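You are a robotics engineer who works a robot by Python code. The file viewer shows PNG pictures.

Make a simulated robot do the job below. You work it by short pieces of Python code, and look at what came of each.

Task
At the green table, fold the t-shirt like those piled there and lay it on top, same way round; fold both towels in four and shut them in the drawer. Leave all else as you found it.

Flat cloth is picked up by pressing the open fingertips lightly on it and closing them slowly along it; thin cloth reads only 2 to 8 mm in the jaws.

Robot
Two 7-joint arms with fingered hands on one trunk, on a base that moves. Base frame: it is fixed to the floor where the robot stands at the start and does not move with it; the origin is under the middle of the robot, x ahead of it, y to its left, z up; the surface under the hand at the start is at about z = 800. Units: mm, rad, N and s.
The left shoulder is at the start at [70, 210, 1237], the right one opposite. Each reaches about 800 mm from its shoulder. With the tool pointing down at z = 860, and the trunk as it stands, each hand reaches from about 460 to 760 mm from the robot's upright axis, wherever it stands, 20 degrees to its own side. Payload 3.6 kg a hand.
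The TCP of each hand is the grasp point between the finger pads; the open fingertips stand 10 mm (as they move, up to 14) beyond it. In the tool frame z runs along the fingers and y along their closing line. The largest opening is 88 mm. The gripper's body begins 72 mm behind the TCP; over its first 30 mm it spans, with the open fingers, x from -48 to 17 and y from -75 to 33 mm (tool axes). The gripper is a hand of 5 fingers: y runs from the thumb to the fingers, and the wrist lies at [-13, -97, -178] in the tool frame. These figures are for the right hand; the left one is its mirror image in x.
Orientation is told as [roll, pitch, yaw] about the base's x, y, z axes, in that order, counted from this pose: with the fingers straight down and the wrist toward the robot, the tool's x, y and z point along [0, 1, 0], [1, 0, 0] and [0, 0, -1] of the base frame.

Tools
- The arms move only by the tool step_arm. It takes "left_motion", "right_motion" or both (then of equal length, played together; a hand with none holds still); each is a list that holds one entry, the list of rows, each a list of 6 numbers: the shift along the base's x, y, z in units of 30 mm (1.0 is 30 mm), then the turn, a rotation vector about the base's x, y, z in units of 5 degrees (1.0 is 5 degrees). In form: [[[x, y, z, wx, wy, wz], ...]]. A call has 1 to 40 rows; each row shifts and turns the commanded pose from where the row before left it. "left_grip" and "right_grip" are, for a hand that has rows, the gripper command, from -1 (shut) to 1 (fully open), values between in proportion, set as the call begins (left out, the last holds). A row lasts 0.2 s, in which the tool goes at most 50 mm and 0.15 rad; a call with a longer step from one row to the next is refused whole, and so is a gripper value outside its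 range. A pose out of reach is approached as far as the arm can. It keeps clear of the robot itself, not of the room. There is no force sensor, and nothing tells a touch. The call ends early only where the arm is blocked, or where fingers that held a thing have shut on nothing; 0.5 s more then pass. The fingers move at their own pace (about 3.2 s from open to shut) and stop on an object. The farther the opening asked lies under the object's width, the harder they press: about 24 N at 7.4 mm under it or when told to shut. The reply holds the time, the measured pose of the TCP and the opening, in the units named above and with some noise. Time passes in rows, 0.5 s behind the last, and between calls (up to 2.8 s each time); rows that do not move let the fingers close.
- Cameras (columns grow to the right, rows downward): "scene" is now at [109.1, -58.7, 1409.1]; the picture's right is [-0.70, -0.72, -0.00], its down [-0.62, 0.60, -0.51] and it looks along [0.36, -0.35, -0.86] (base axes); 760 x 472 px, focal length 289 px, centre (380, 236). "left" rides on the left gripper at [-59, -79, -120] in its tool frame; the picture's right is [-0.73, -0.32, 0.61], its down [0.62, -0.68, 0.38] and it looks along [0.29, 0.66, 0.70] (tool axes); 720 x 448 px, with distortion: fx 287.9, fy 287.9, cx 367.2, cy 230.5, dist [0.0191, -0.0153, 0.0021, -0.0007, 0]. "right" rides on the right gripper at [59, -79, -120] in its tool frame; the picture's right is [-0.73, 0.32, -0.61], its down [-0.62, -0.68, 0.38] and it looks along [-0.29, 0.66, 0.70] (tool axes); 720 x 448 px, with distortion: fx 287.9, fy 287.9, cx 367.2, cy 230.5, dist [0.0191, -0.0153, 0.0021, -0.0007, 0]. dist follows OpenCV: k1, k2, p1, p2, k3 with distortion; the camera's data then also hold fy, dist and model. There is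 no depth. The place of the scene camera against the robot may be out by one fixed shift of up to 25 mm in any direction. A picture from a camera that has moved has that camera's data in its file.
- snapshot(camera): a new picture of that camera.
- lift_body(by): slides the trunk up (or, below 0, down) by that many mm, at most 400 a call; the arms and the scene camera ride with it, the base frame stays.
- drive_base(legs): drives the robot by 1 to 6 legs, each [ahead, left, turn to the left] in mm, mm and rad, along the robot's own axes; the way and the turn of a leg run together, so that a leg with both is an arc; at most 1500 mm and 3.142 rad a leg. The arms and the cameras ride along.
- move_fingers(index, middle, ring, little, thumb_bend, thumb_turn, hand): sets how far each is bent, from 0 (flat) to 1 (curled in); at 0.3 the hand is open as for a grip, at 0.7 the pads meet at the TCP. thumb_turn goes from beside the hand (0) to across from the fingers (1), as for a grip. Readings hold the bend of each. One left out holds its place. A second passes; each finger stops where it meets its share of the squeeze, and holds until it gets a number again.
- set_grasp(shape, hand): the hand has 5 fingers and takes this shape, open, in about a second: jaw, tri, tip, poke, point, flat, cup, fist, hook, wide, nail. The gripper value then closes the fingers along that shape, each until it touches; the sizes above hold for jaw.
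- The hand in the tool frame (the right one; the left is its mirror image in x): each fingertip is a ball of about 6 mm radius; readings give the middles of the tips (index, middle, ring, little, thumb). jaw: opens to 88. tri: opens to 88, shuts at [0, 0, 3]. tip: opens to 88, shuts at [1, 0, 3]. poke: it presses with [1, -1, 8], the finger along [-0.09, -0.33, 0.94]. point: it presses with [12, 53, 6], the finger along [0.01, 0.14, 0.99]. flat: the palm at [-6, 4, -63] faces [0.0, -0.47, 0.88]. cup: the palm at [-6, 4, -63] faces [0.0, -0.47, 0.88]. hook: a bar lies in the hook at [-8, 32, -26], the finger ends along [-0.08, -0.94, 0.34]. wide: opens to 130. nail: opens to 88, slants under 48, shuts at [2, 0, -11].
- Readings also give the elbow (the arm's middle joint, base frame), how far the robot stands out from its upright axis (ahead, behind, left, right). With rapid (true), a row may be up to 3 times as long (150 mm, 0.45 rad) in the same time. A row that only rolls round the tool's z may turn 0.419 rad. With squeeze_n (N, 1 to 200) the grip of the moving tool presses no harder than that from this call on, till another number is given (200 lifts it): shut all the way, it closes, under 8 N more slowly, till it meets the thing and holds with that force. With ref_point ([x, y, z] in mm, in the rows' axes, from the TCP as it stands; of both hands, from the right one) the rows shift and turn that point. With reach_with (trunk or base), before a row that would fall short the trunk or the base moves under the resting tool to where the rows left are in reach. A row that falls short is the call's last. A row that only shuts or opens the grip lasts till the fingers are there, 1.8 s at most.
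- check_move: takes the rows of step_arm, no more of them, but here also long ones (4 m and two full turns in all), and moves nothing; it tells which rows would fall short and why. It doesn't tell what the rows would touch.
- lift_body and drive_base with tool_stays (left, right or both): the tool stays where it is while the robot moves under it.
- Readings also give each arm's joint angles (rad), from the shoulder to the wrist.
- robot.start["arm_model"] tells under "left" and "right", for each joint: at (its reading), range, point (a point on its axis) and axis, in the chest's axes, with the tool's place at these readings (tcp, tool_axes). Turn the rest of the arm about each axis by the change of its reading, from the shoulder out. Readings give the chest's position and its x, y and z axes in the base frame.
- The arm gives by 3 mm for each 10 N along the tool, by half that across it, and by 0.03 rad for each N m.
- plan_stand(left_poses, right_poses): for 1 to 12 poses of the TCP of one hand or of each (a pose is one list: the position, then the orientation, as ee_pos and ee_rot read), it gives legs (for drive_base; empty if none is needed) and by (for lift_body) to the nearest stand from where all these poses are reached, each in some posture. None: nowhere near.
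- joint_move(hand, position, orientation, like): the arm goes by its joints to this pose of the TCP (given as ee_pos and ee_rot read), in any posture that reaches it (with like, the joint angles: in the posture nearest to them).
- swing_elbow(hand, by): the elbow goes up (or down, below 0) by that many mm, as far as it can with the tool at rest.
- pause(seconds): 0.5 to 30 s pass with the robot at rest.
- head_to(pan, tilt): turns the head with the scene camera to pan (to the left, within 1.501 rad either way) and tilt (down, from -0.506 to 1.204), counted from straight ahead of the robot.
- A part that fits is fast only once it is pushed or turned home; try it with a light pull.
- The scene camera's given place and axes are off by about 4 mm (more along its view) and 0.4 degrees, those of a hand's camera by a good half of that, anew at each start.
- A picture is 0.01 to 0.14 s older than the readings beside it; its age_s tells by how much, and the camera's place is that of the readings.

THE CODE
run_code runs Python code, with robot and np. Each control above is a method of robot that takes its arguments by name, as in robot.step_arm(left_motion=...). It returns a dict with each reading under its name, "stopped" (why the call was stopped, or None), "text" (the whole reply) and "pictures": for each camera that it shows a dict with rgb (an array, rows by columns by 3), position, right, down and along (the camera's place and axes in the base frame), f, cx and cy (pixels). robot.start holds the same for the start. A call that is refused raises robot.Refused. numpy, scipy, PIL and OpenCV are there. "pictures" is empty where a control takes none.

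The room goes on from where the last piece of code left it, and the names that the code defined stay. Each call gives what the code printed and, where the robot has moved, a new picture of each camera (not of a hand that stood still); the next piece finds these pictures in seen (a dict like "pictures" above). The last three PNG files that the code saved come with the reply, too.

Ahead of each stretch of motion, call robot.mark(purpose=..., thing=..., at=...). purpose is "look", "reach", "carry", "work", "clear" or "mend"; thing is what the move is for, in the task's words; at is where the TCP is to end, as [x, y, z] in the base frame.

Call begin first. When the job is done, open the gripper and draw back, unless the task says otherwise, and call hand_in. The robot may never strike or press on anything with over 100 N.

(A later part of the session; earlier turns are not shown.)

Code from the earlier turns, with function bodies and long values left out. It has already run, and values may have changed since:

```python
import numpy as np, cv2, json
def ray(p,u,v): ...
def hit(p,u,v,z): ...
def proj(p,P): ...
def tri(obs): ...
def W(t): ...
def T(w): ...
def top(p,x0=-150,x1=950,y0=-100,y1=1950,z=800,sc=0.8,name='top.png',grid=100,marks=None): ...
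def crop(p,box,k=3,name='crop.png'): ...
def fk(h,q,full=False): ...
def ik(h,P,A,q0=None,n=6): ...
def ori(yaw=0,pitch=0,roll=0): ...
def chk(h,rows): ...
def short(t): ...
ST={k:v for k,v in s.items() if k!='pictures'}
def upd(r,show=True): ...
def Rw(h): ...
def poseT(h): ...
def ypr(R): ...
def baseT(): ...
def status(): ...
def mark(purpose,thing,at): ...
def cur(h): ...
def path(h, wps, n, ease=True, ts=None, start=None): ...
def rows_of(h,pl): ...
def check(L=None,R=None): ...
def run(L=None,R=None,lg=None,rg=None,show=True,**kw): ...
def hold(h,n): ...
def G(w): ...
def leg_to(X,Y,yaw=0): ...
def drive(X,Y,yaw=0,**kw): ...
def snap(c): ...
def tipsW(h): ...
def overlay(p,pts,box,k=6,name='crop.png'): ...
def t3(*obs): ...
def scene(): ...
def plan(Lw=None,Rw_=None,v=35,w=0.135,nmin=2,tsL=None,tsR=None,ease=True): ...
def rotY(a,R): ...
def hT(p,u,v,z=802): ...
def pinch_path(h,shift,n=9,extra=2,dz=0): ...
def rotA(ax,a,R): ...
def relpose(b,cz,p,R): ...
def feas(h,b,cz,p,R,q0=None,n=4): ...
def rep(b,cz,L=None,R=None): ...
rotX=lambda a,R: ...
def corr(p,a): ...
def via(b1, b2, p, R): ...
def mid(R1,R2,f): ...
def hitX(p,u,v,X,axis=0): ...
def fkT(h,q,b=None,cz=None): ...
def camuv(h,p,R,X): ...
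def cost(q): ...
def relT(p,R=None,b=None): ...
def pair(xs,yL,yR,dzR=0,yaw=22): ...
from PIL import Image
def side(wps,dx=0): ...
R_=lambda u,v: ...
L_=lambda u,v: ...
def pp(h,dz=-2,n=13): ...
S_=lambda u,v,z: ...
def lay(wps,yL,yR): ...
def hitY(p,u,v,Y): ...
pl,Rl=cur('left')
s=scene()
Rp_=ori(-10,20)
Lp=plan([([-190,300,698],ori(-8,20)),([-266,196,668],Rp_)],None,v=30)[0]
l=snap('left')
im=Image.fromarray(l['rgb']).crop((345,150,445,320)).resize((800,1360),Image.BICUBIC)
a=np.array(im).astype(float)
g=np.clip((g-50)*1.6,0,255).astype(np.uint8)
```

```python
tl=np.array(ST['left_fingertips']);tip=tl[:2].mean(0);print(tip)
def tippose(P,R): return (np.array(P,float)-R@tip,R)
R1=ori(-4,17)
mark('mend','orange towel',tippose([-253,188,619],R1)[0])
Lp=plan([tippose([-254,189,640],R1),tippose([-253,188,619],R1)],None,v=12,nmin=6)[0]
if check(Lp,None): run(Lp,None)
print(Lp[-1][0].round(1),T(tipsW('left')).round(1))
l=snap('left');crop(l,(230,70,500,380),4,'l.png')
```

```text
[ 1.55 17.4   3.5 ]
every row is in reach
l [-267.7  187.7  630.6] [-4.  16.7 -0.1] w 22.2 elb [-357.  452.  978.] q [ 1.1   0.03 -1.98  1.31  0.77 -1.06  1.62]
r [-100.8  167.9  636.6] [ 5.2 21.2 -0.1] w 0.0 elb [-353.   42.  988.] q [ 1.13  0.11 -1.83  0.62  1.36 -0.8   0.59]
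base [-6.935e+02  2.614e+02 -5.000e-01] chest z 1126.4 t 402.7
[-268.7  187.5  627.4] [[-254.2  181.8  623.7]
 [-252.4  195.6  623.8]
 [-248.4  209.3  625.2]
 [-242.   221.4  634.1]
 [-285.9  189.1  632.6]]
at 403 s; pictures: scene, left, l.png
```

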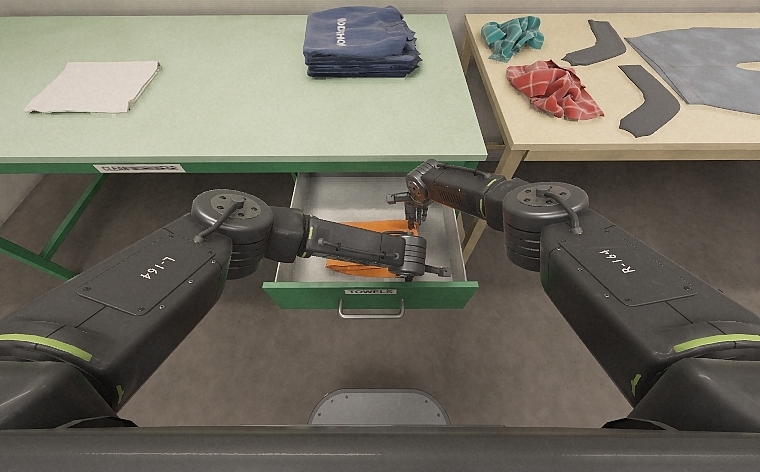

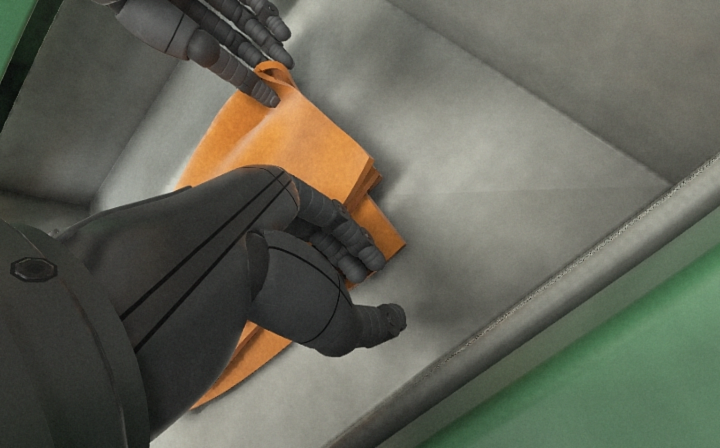

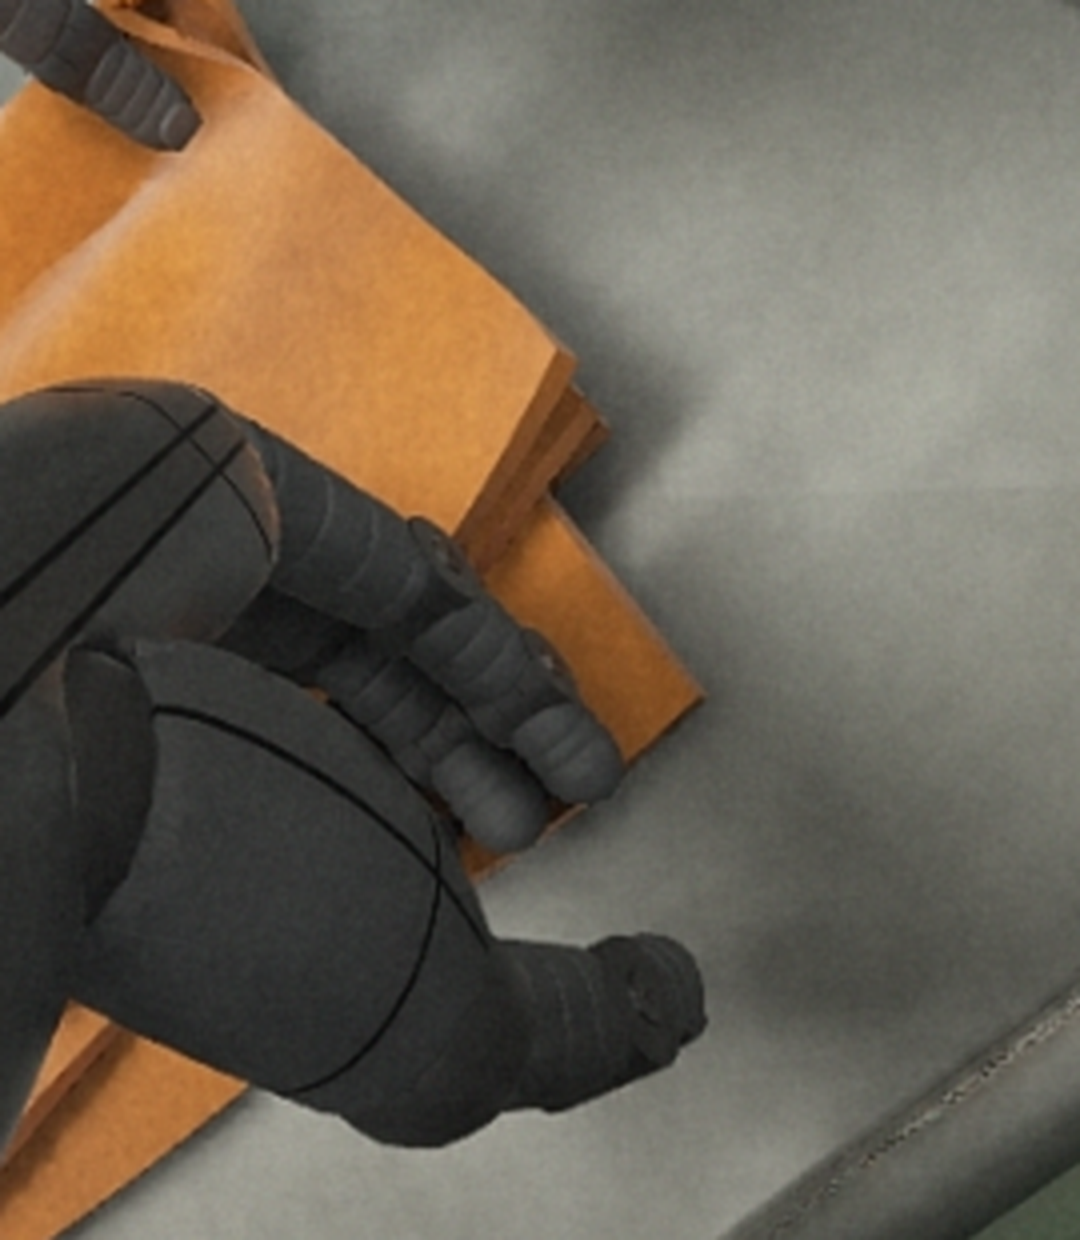

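```python
R2=ori(-2,4)
mark('mend','orange towel',tippose([-220,180,621],R2)[0])
Lp=[tippose(np.array([-253,188,620.5])*(1-f)+np.array([-220,179,621])*f,mid(R1,R2,f)) for f in (0.06,0.18,0.33,0.5,0.67,0.82,0.94,1)]
if check(Lp,None): run(Lp,None)
print(T(tipsW('left')).round(1))
l=snap('left');s=scene();crop(l,(190,70,460,448),3.5,'l.png');crop(s,(315,195,435,290),9,'s.png')
```

```text
every row is in reach
l [-237.4  177.4  628.6] [-2.1  3.7 -0.1] w 23.0 elb [-363.  439.  968.] q [ 1.07 -0.02 -2.02  1.27  0.49 -1.09  1.81]
r [-100.9  167.9  636.7] [ 5.2 21.2 -0.1] w 0.0 elb [-354.   43.  987.] q [ 1.13  0.11 -1.83  0.62  1.36 -0.8   0.59]
base [-6.936e+02  2.613e+02 -5.000e-01] chest z 1126.3 t 405.0
[[-219.3  172.1  623.3]
 [-218.9  185.8  623. ]
 [-218.   199.6  627.3]
 [-214.2  212.   637.2]
 [-255.5  178.2  626.5]]
at 405 s; pictures: scene, left, l.png, s.png
```

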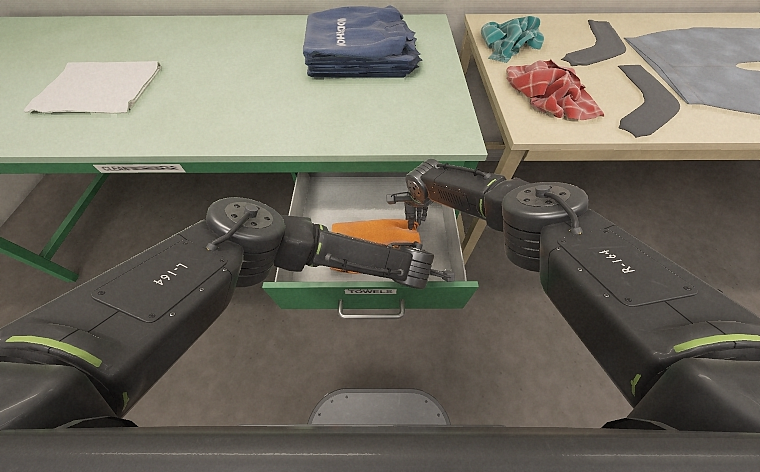

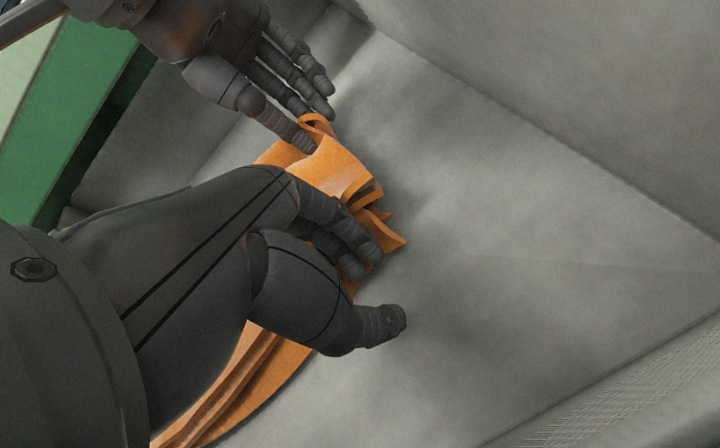

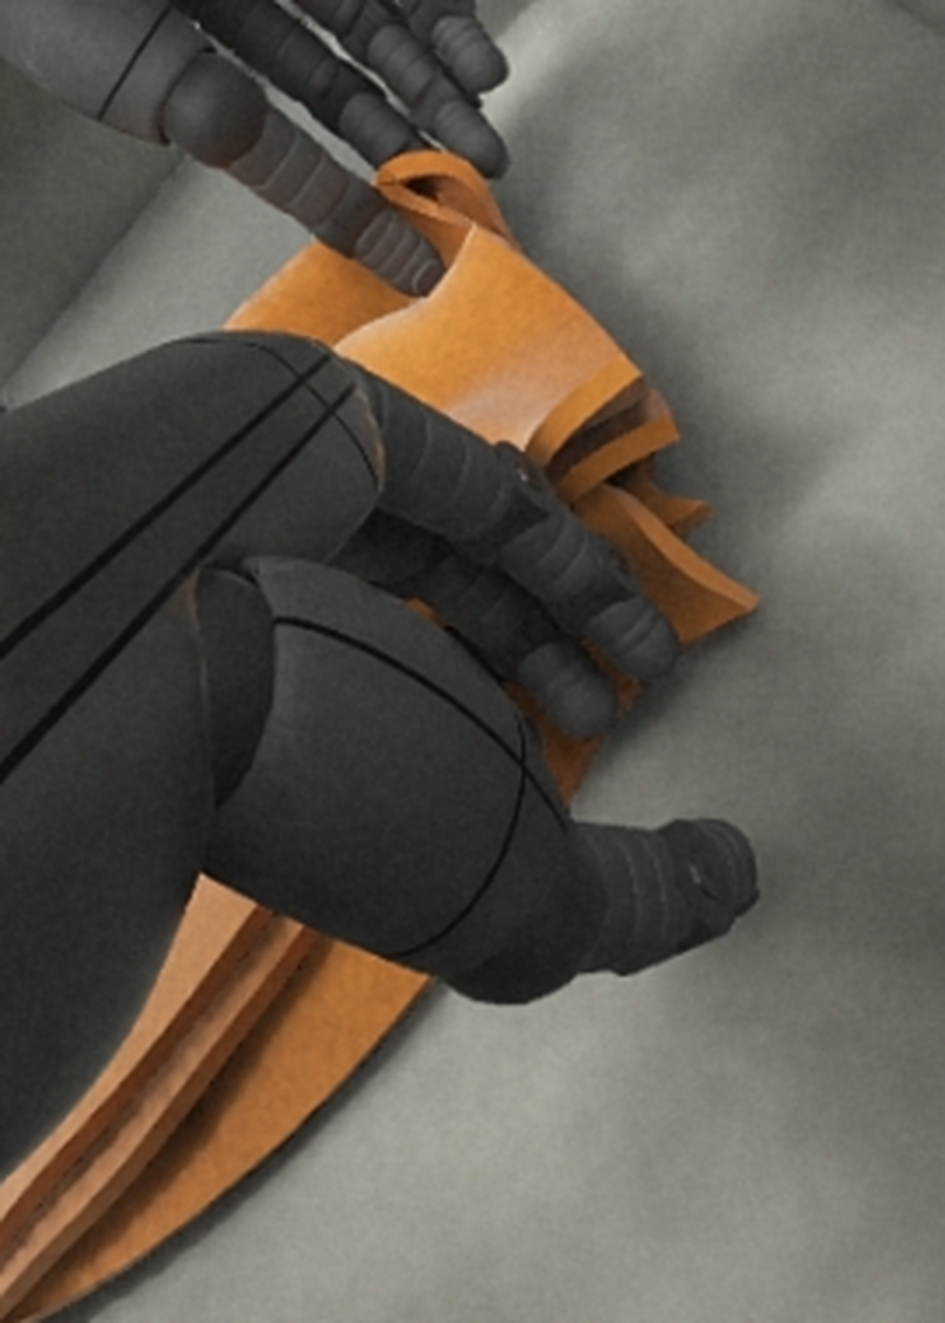

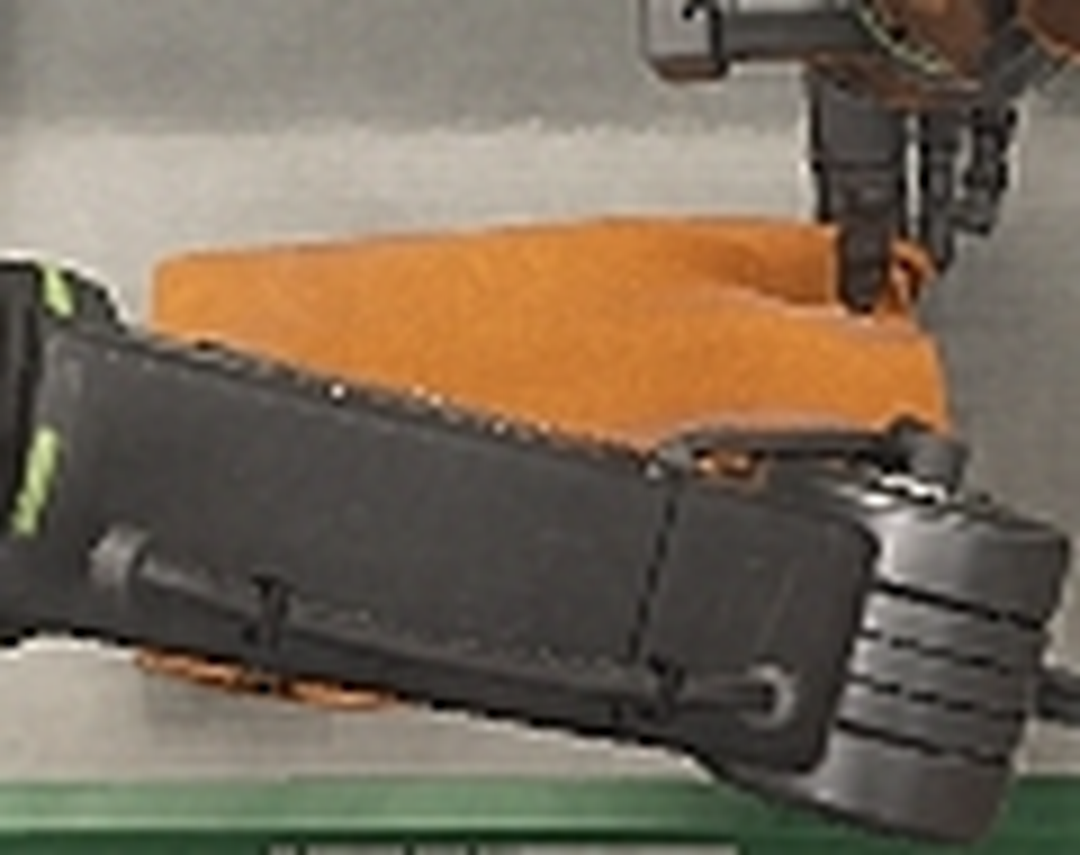

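```python
mark('clear','orange towel',[-95,160,695])
pr,Rr=cur('right')
dx=[2,5,8,10,11,11,11,11,10,8,6,4];dz=[1,2,3,4,5,6,7,10,16,28,44,58]
Rp=[(pr+[x,-0.12*z,z],mid(Rr,ori(5,14),(i+1)/12)) for i,(x,z) in enumerate(zip(dx,dz))]
if check(None,Rp): run(None,Rp,rg=G(56))
l=snap('left');s=scene();r=snap('right');crop(l,(190,70,460,448),3.5,'l.png');crop(s,(315,195,435,290),9,'s.png')
```

```text
every row is in reach
l [-237.   177.5  628. ] [-2.1  3.6 -0.1] w 23.8 elb [-363.  439.  968.] q [ 1.07 -0.01 -2.02  1.27  0.49 -1.09  1.81]
r [-98.  160.5 694.2] [ 5.2 14.1  0. ] w 55.4 elb [-344.  -22. 1035.] q [ 1.3   0.32 -1.93  1.09  1.15 -0.79  0.96]
base [-6.936e+02  2.613e+02 -5.000e-01] chest z 1126.7 t 407.9
at 408 s; pictures: scene, right, l.png, s.png
```

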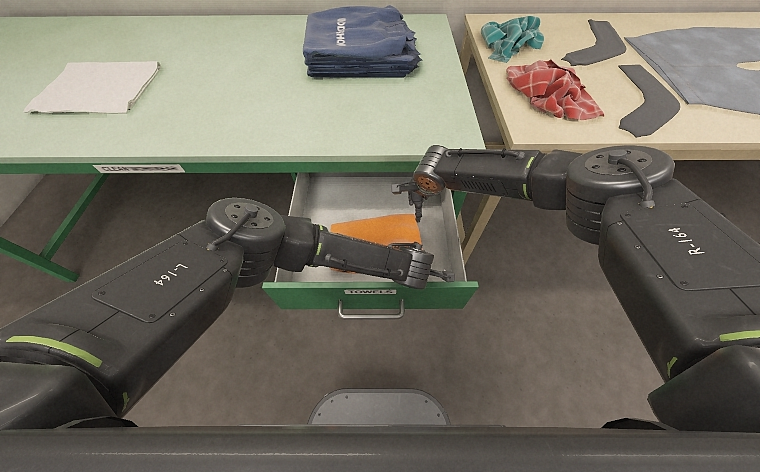

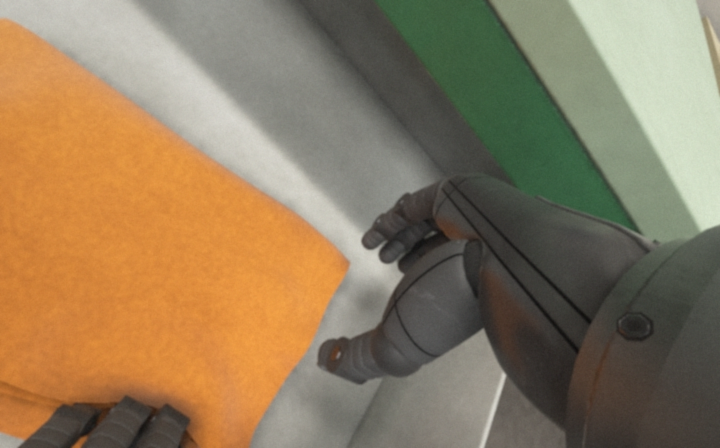

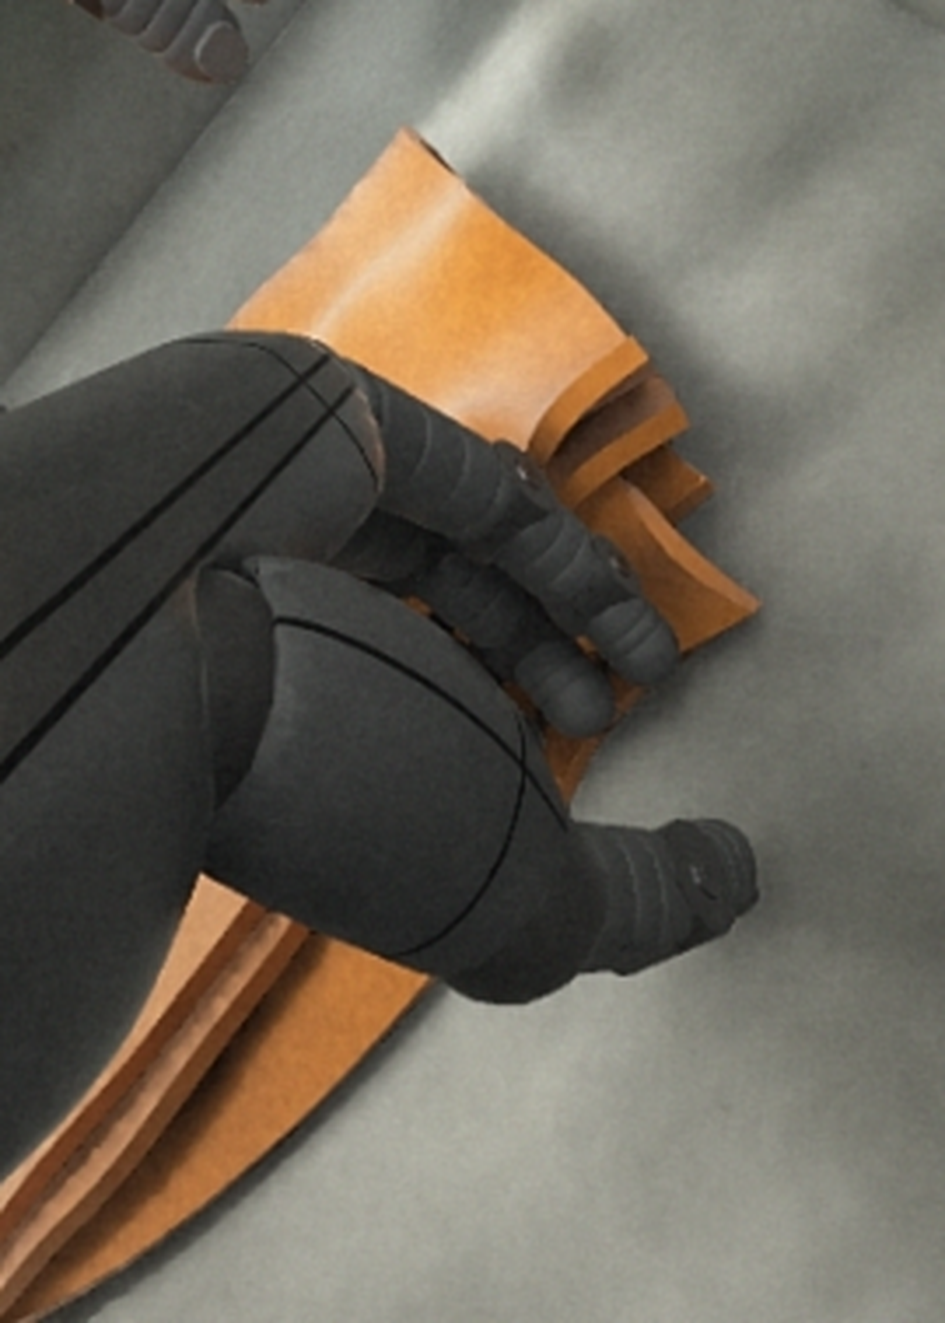

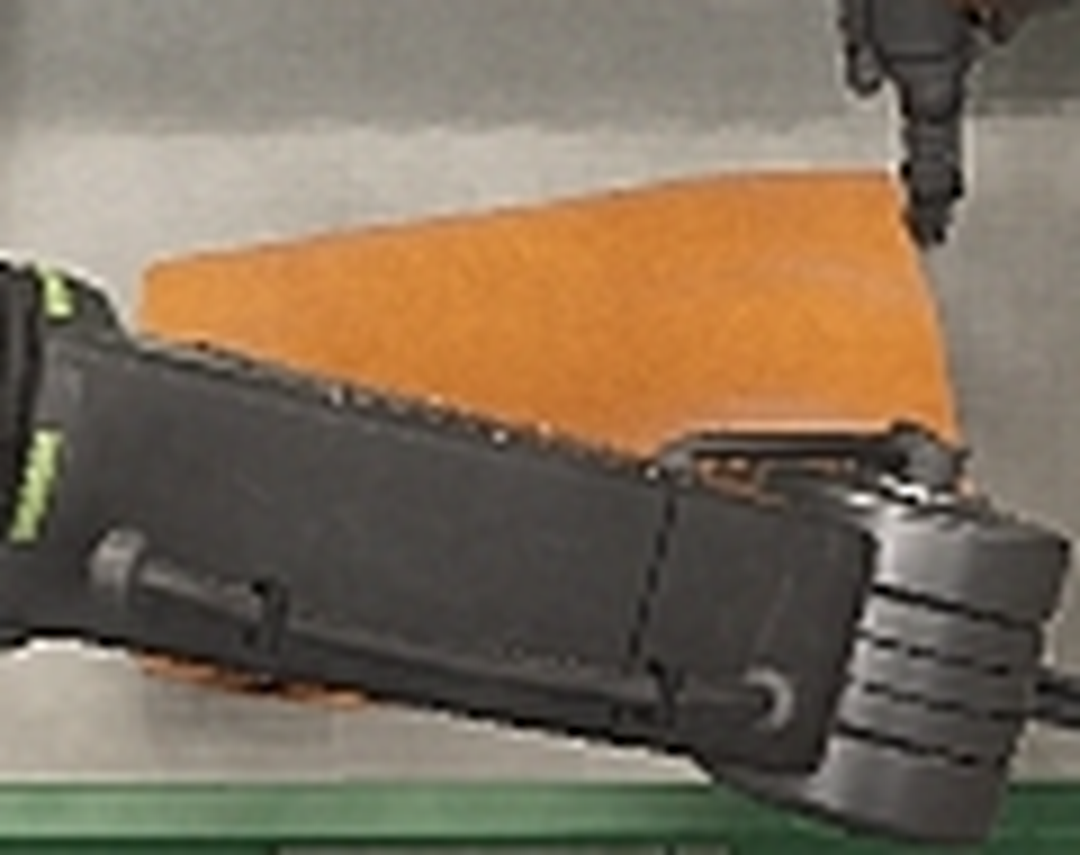

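```python
mark('clear','orange towel',[-170,400,830])
pl,Rl=cur('left');pr,Rr=cur('right')
Lw=[(pl+[0,0,22],None),(pl+[8,30,90],ori(-8,4)),([-190,400,830],ori(-25,0))]
Rw_=[(pr+[-6,-2,14],None),(pr+[-30,-15,60],ori(5,8)),([-190,130,830],ori(5,0))]
Lp,Rp=plan(Lw,Rw_,v=36,tsL=[0.2,0.48,1],tsR=[0.2,0.48,1])
if check(Lp,Rp): run(Lp,Rp,lg=G(56))
l=snap('left');s=scene();r=snap('right');crop(s,(315,195,435,290),9,'s.png');top(s,-300,-20,100,440,z=626,sc=3,grid=50);
```

```text
every row is in reach
l [-190.2  400.2  829.3] [-25.1   0.   -0.1] w 57.7 elb [-401.  682. 1140.] q [ 1.69  0.84 -2.13  2.01  0.78 -0.72  1.16]
r [-190.5  128.8  828.9] [ 5.   0.1 -0.1] w 55.4 elb [-391. -146. 1111.] q [ 1.54  0.77 -1.95  2.03  0.68 -1.08  1.49]
base [-6.936e+02  2.613e+02 -5.000e-01] chest z 1128.1 t 411.5
at 412 s; pictures: scene, right, left, s.png, top.png
```

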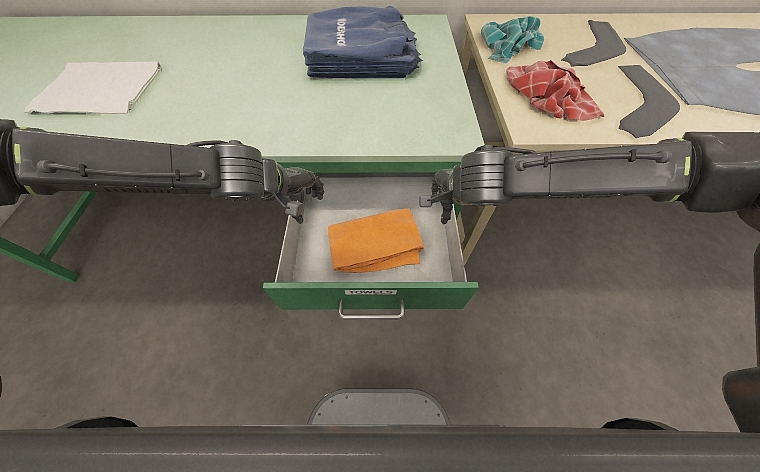

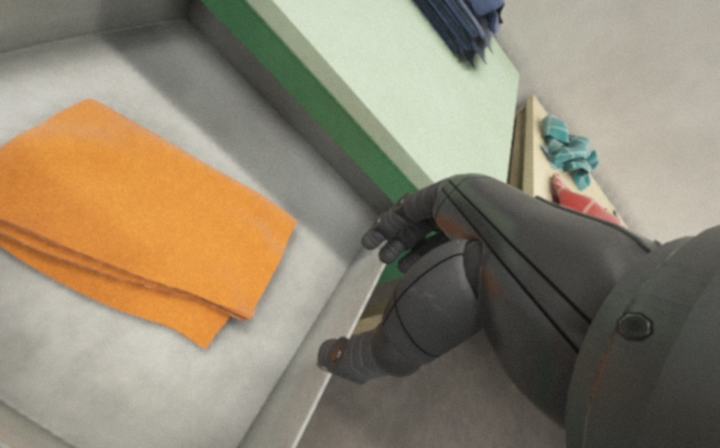

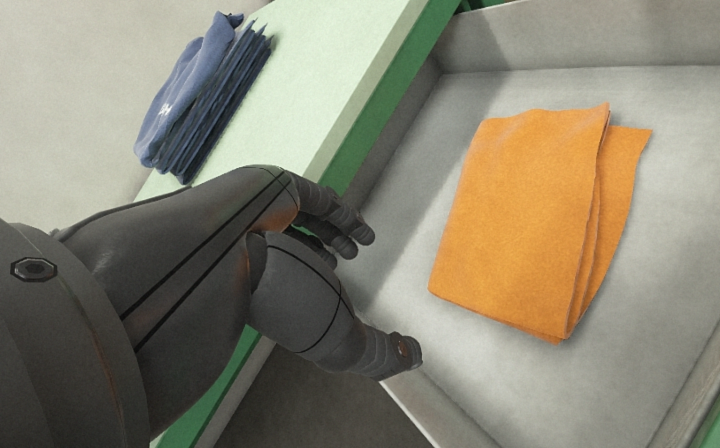

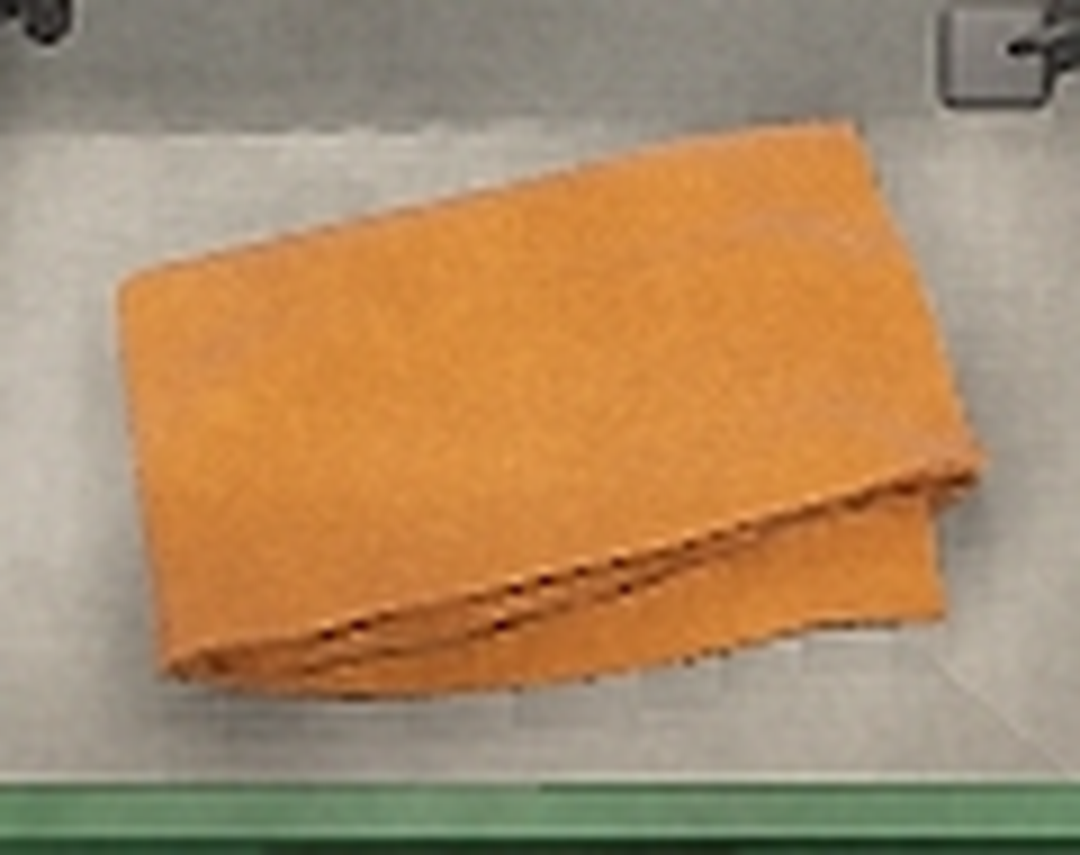

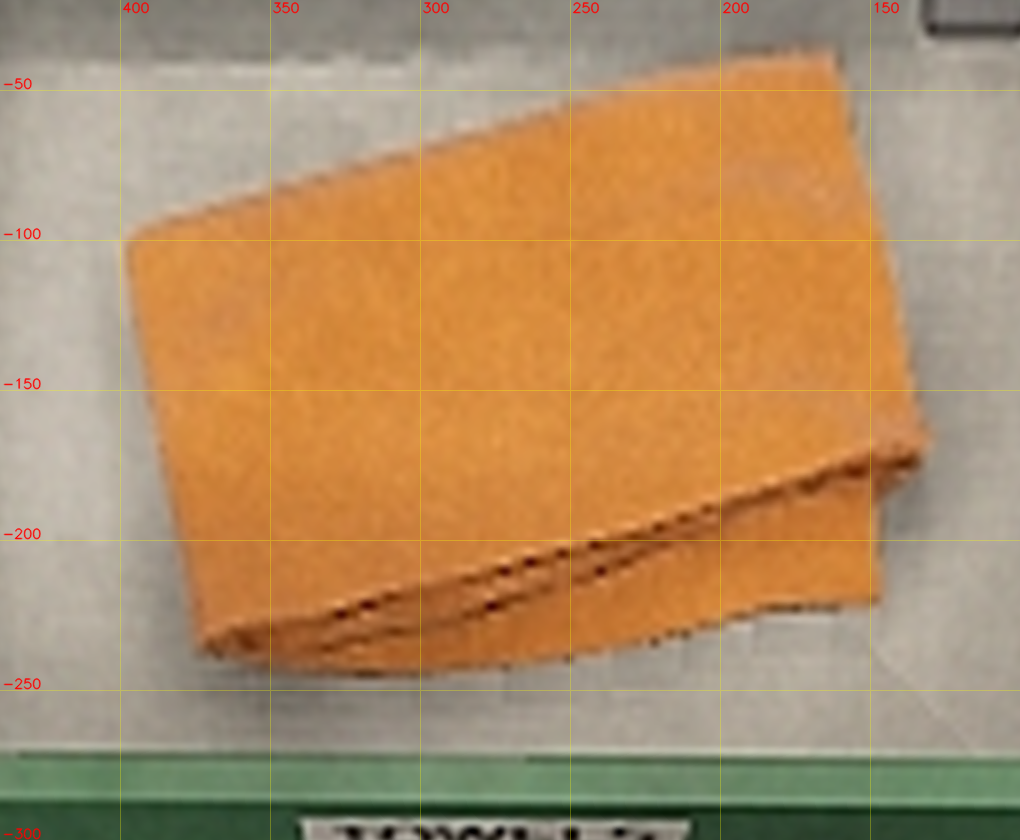

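```python
crop(l,(410,80,690,360),4,'l.png');crop(r,(0,80,320,370),4,'r.png')
print(T(l['position']).round(),T(r['position']).round())
```

```text
[-287.  380.  949.] [-275.  181.  950.]
at 412 s; pictures: l.png, r.png
```

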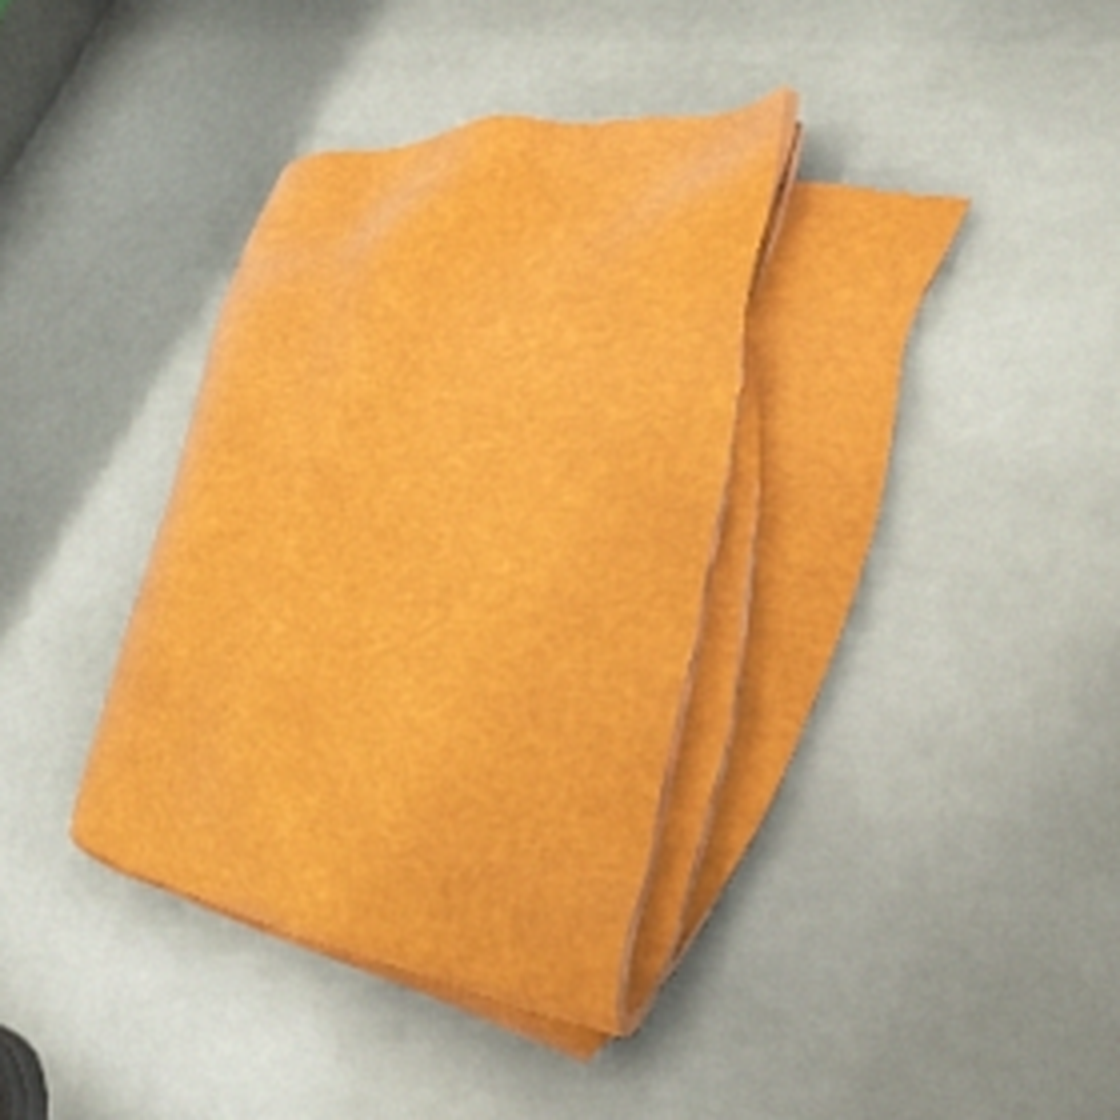

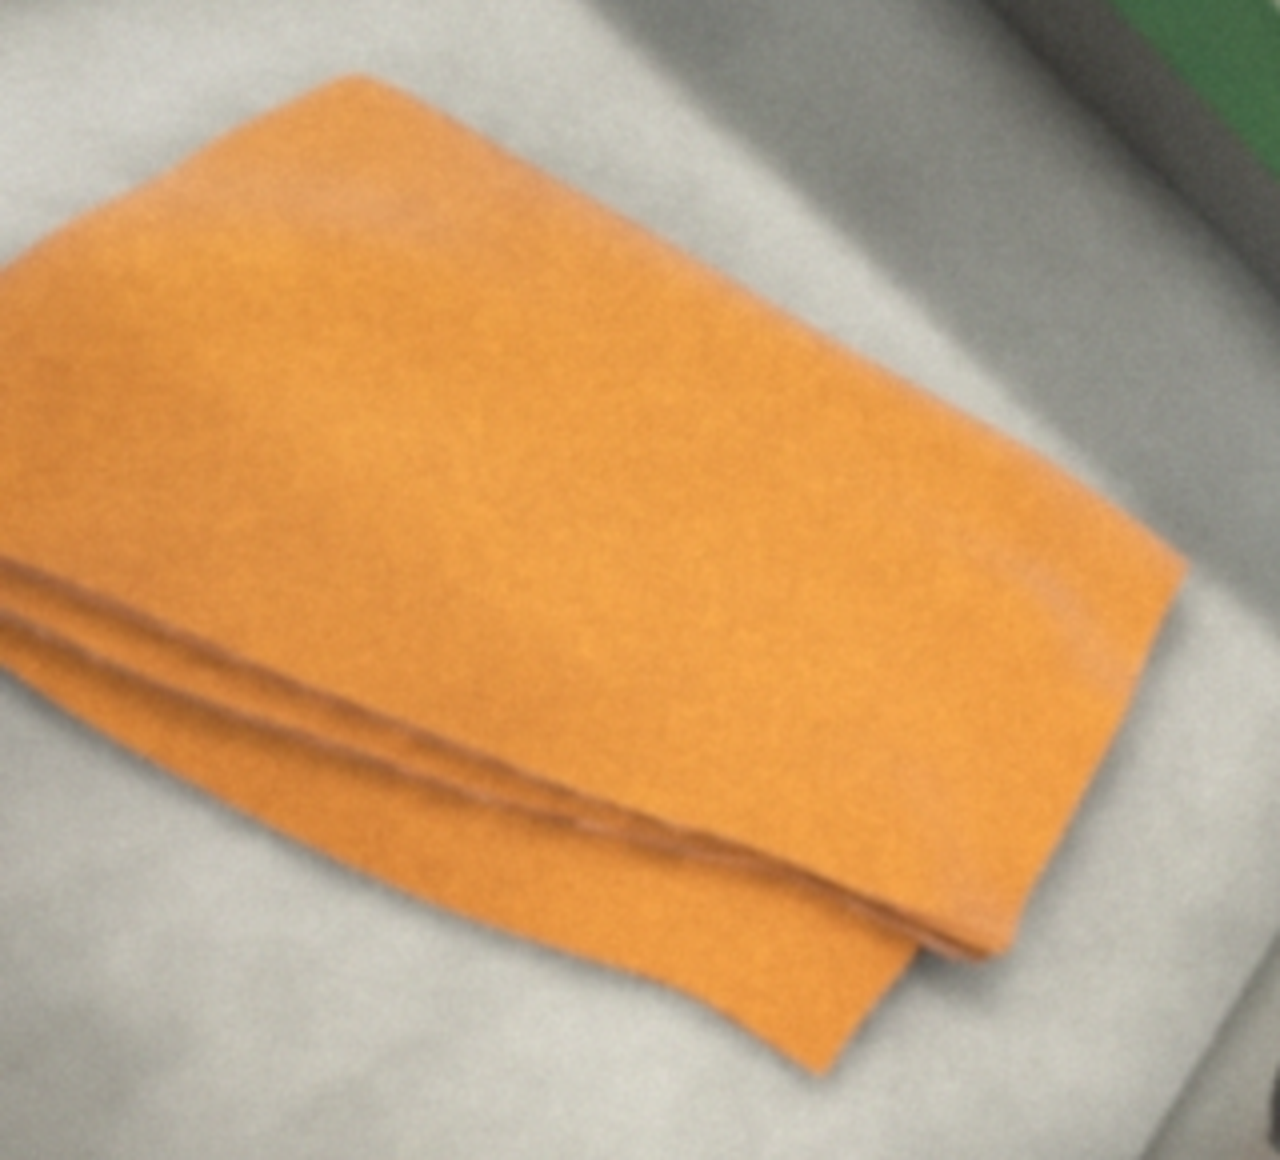

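```python
L_=lambda u,v:(l,410+u/4,80+v/4); R_=lambda u,v:(r,u/4,80+v/4); S_=lambda u,v:(s,315+u/9,195+v/9)
print('L4 corner');t3(L_(787,88),R_(1012,938),S_(982,462));t3(L_(787,88),R_(1012,938))
print('L3 corner');t3(L_(802,122),R_(990,962))
print('L2 corner');t3(L_(970,200),R_(822,1078),S_(945,615));t3(L_(970,200),R_(822,1078))
print('fold right');t3(L_(295,158),R_(1187,567),S_(853,122))
print('fold left');t3(L_(72,838),R_(358,72),S_(118,288))
print('top loop');t3(L_(626,1030),S_(165,668))
for z in (625,635,645): print(z,hT(*L_(590,1060),z).round(),hT(*L_(626,1030),z).round(),hT(*S_(165,668),z).round())
# top edge heights: match the L4 edge curve between left cam and scene / right cam
eL=np.array([(787,88),(775,180),(748,280),(738,390),(718,520),(690,660),(660,800),(635,920),(618,1020)],float)
eR=np.array([(0,552),(200,637),(400,718),(600,797),(800,865),(900,905),(1005,945)],float)
eS=np.array([(190,648),(330,622),(500,580),(660,540),(820,492),(975,455)],float)
def dcurve(P,p,pts):
    uv=proj(p,W(P));best=1e9
    for a,b_ in zip(pts[:-1],pts[1:]):
        t=np.clip((uv-a)@(b_-a)/((b_-a)@(b_-a)),0,1);best=min(best,np.linalg.norm(uv-a-t*(b_-a)))
    return best
pS=eS/9+[315,195];pR=eR/4+[0,80]
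for u,v in eL:
    zs=np.arange(615,680);a=[dcurve(hT(*L_(u,v),z),s,pS) for z in zs];b_=[dcurve(hT(*L_(u,v),z),r,pR) for z in zs]
    print(hT(*L_(u,v),zs[np.argmin(a)]).round(),round(min(a),1),hT(*L_(u,v),zs[np.argmin(b_)]).round(),round(min(b_),1))
```

```text
L4 corner
[-175.   133.2  641.7] [1.5 2.7 3.1]
[-175.3  135.6  646.9] [0.7 0.7]
L3 corner
[-177.8  133.9  632. ] [0.3 0.3]
L2 corner
[-217.5  145.3  620.9] [0.5 1.1 1. ]
[-217.6  146.5  623.3] [0.2 0.2]
fold right
[-50.2 164.  640.8] [1.  1.2 1.3]
fold left
[-103.3  397.1  629.1] [0.7 1.3 2.1]
top loop
[-245.3  366.8  646.3] [1.5 1.5]
625 [-239.  374.  625.] [-241.  364.  625.] [-236.  372.  625.]
635 [-240.  375.  635.] [-243.  365.  635.] [-241.  370.  635.]
645 [-242.  375.  645.] [-244.  365.  645.] [-246.  368.  645.]
[-175.  134.  645.] 1.0 [-176.  136.  647.] 0.9
[-183.  160.  643.] 0.0 [-185.  163.  648.] 0.0
[-189.  186.  639.] 0.0 [-188.  185.  638.] 0.1
[-200.  217.  641.] 0.0 [-201.  218.  644.] 0.1
[-211.  251.  643.] 0.1 [-212.  254.  650.] 0.0
[-220.  285.  643.] 0.0 [-222.  288.  651.] 0.0
[-228.  317.  642.] 0.0 [-230.  319.  650.] 0.1
[-236.  344.  646.] 0.0 [-231.  340.  615.] 9.2
[-243.  365.  647.] 1.5 [-238.  363.  615.] 44.6
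at 412 s; pictures: none, as the robot has not moved
```

```python
def thumbpose(P,R,w): return (np.array(P,float)-R@np.array([0,-(w/2+6.5),3.]),R)
Ra=ori(16,-14)
Pth=np.array([-202,158,622.])
pa=thumbpose(Pth,Ra,58);print(pa[0])
mark('mend','orange towel',pa[0])
Rp=plan(None,[(pa[0]+[0,0,45],Ra),pa],v=28,tsR=[0.62,1],nmin=12)[1]
if check(None,Rp): run(None,Rp,rg=G(58))
print(T(tipsW('right')).round(1))
l=snap('left');r=snap('right');crop(r,(200,170,470,448),4,'r.png');crop(l,(480,20,700,220),5,'l.png')
```

```text
[-169.58651266  167.29441793  633.49911447]
every row is in reach
l [-190.7  400.2  829.6] [-25.    0.   -0.1] w 57.7 elb [-401.  682. 1139.] q [ 1.7   0.84 -2.13  2.01  0.78 -0.72  1.16]
r [-170.3  166.9  635. ] [ 16.1 -13.8  -0.1] w 58.1 elb [-401.  -86.  970.] q [ 1.01  0.54 -1.94  1.49 -0.18 -0.74  1.81]
base [-6.936e+02  2.613e+02 -5.000e-01] chest z 1126.4 t 414.5
[[-138.3  181.1  640.6]
 [-134.4  167.5  640.5]
 [-131.6  153.4  643.8]
 [-130.1  142.   653.7]
 [-202.2  156.1  623.5]]
at 415 s; pictures: scene, right, r.png, l.png
```

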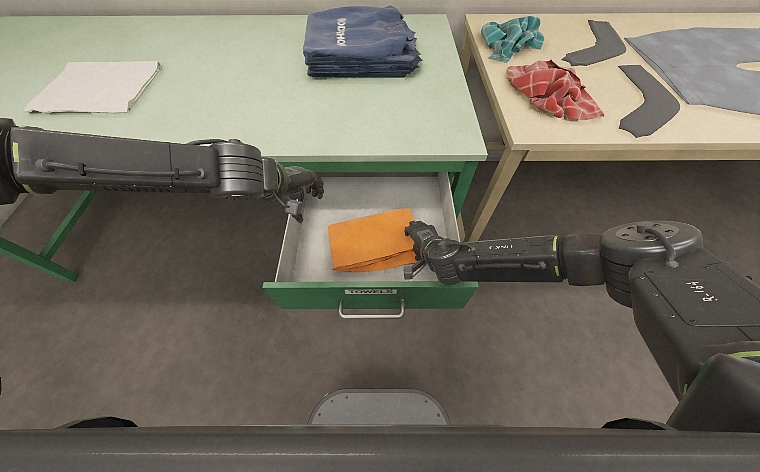

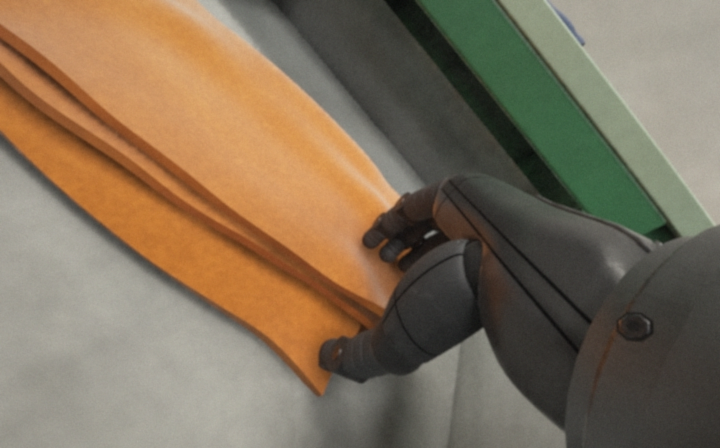

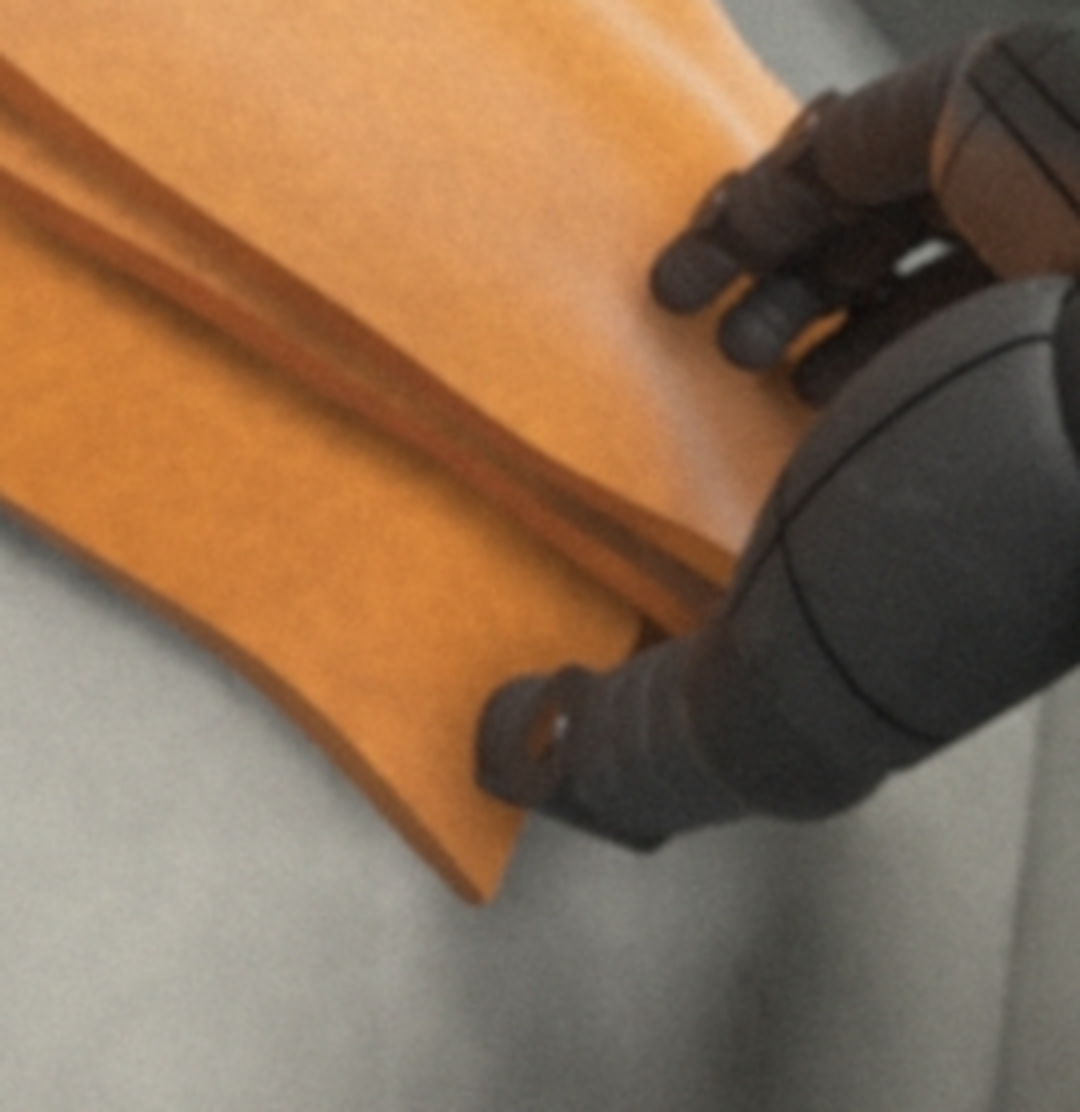

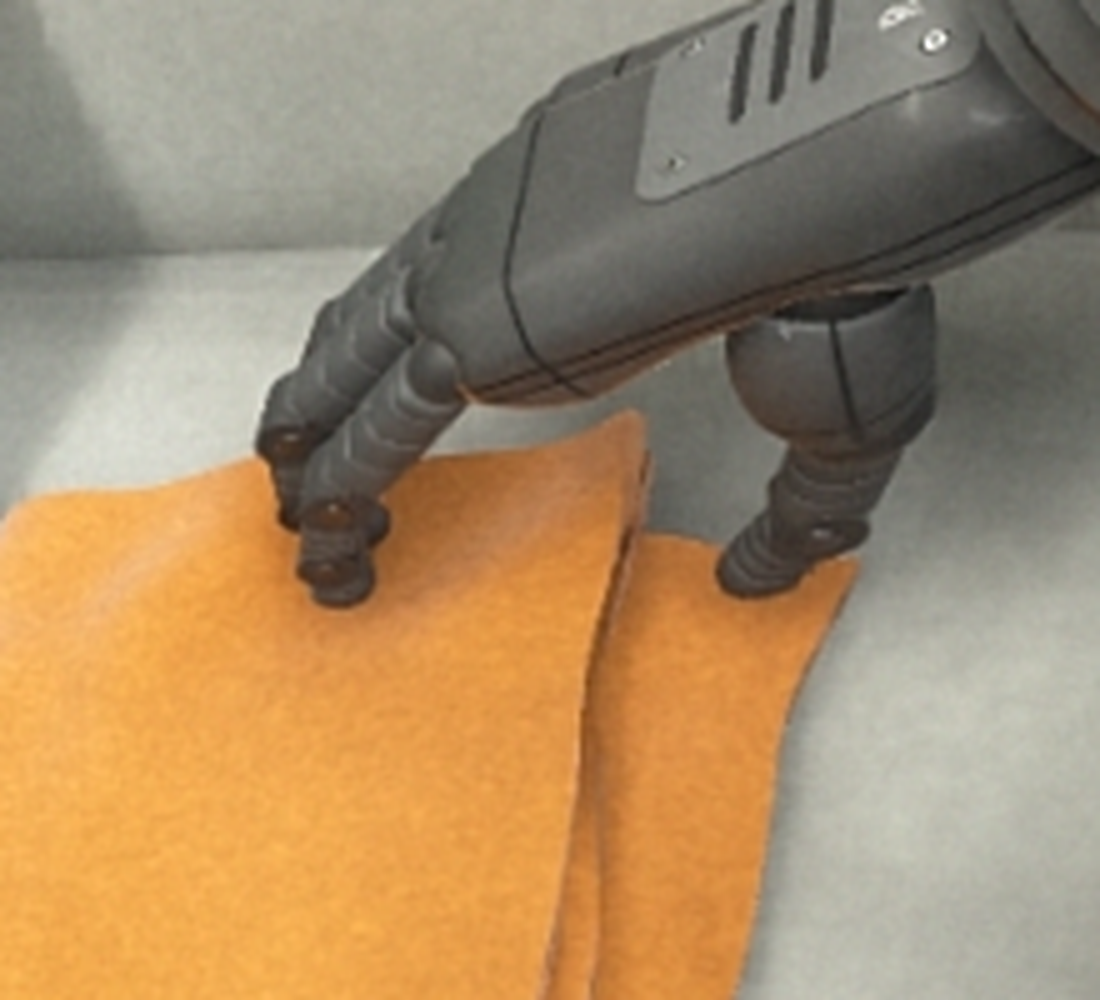

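```python
Rb=ori(16,-13)
Rp=[thumbpose(Pth+[0,0,1.0*f],Rb,58-24*f) for f in (0.2,0.42,0.65,0.87,1,1)]
run(None,Rp,rg=G(34))
print(T(tipsW('right')).round(1))
l=snap('left');r=snap('right');crop(r,(200,170,470,448),4,'r.png');crop(l,(480,20,700,220),5,'l.png')
```

```text
l [-190.5  400.4  829.5] [-25.    0.   -0.1] w 57.7 elb [-401.  682. 1139.] q [ 1.69  0.84 -2.13  2.01  0.78 -0.72  1.16]
r [-179.9  163.6  632.9] [ 15.9 -13.    0.2] w 19.5 elb [-401.  -90.  973.] q [ 1.02  0.56 -1.96  1.52 -0.18 -0.74  1.83]
base [-6.936e+02  2.613e+02 -5.000e-01] chest z 1127.1 t 416.4
[[-164.7  173.   633.6]
 [-160.9  159.8  634.2]
 [-162.3  145.5  634.4]
 [-159.8  132.1  645.1]
 [-194.1  159.3  627. ]]
at 416 s; pictures: scene, right, r.png, l.png
```

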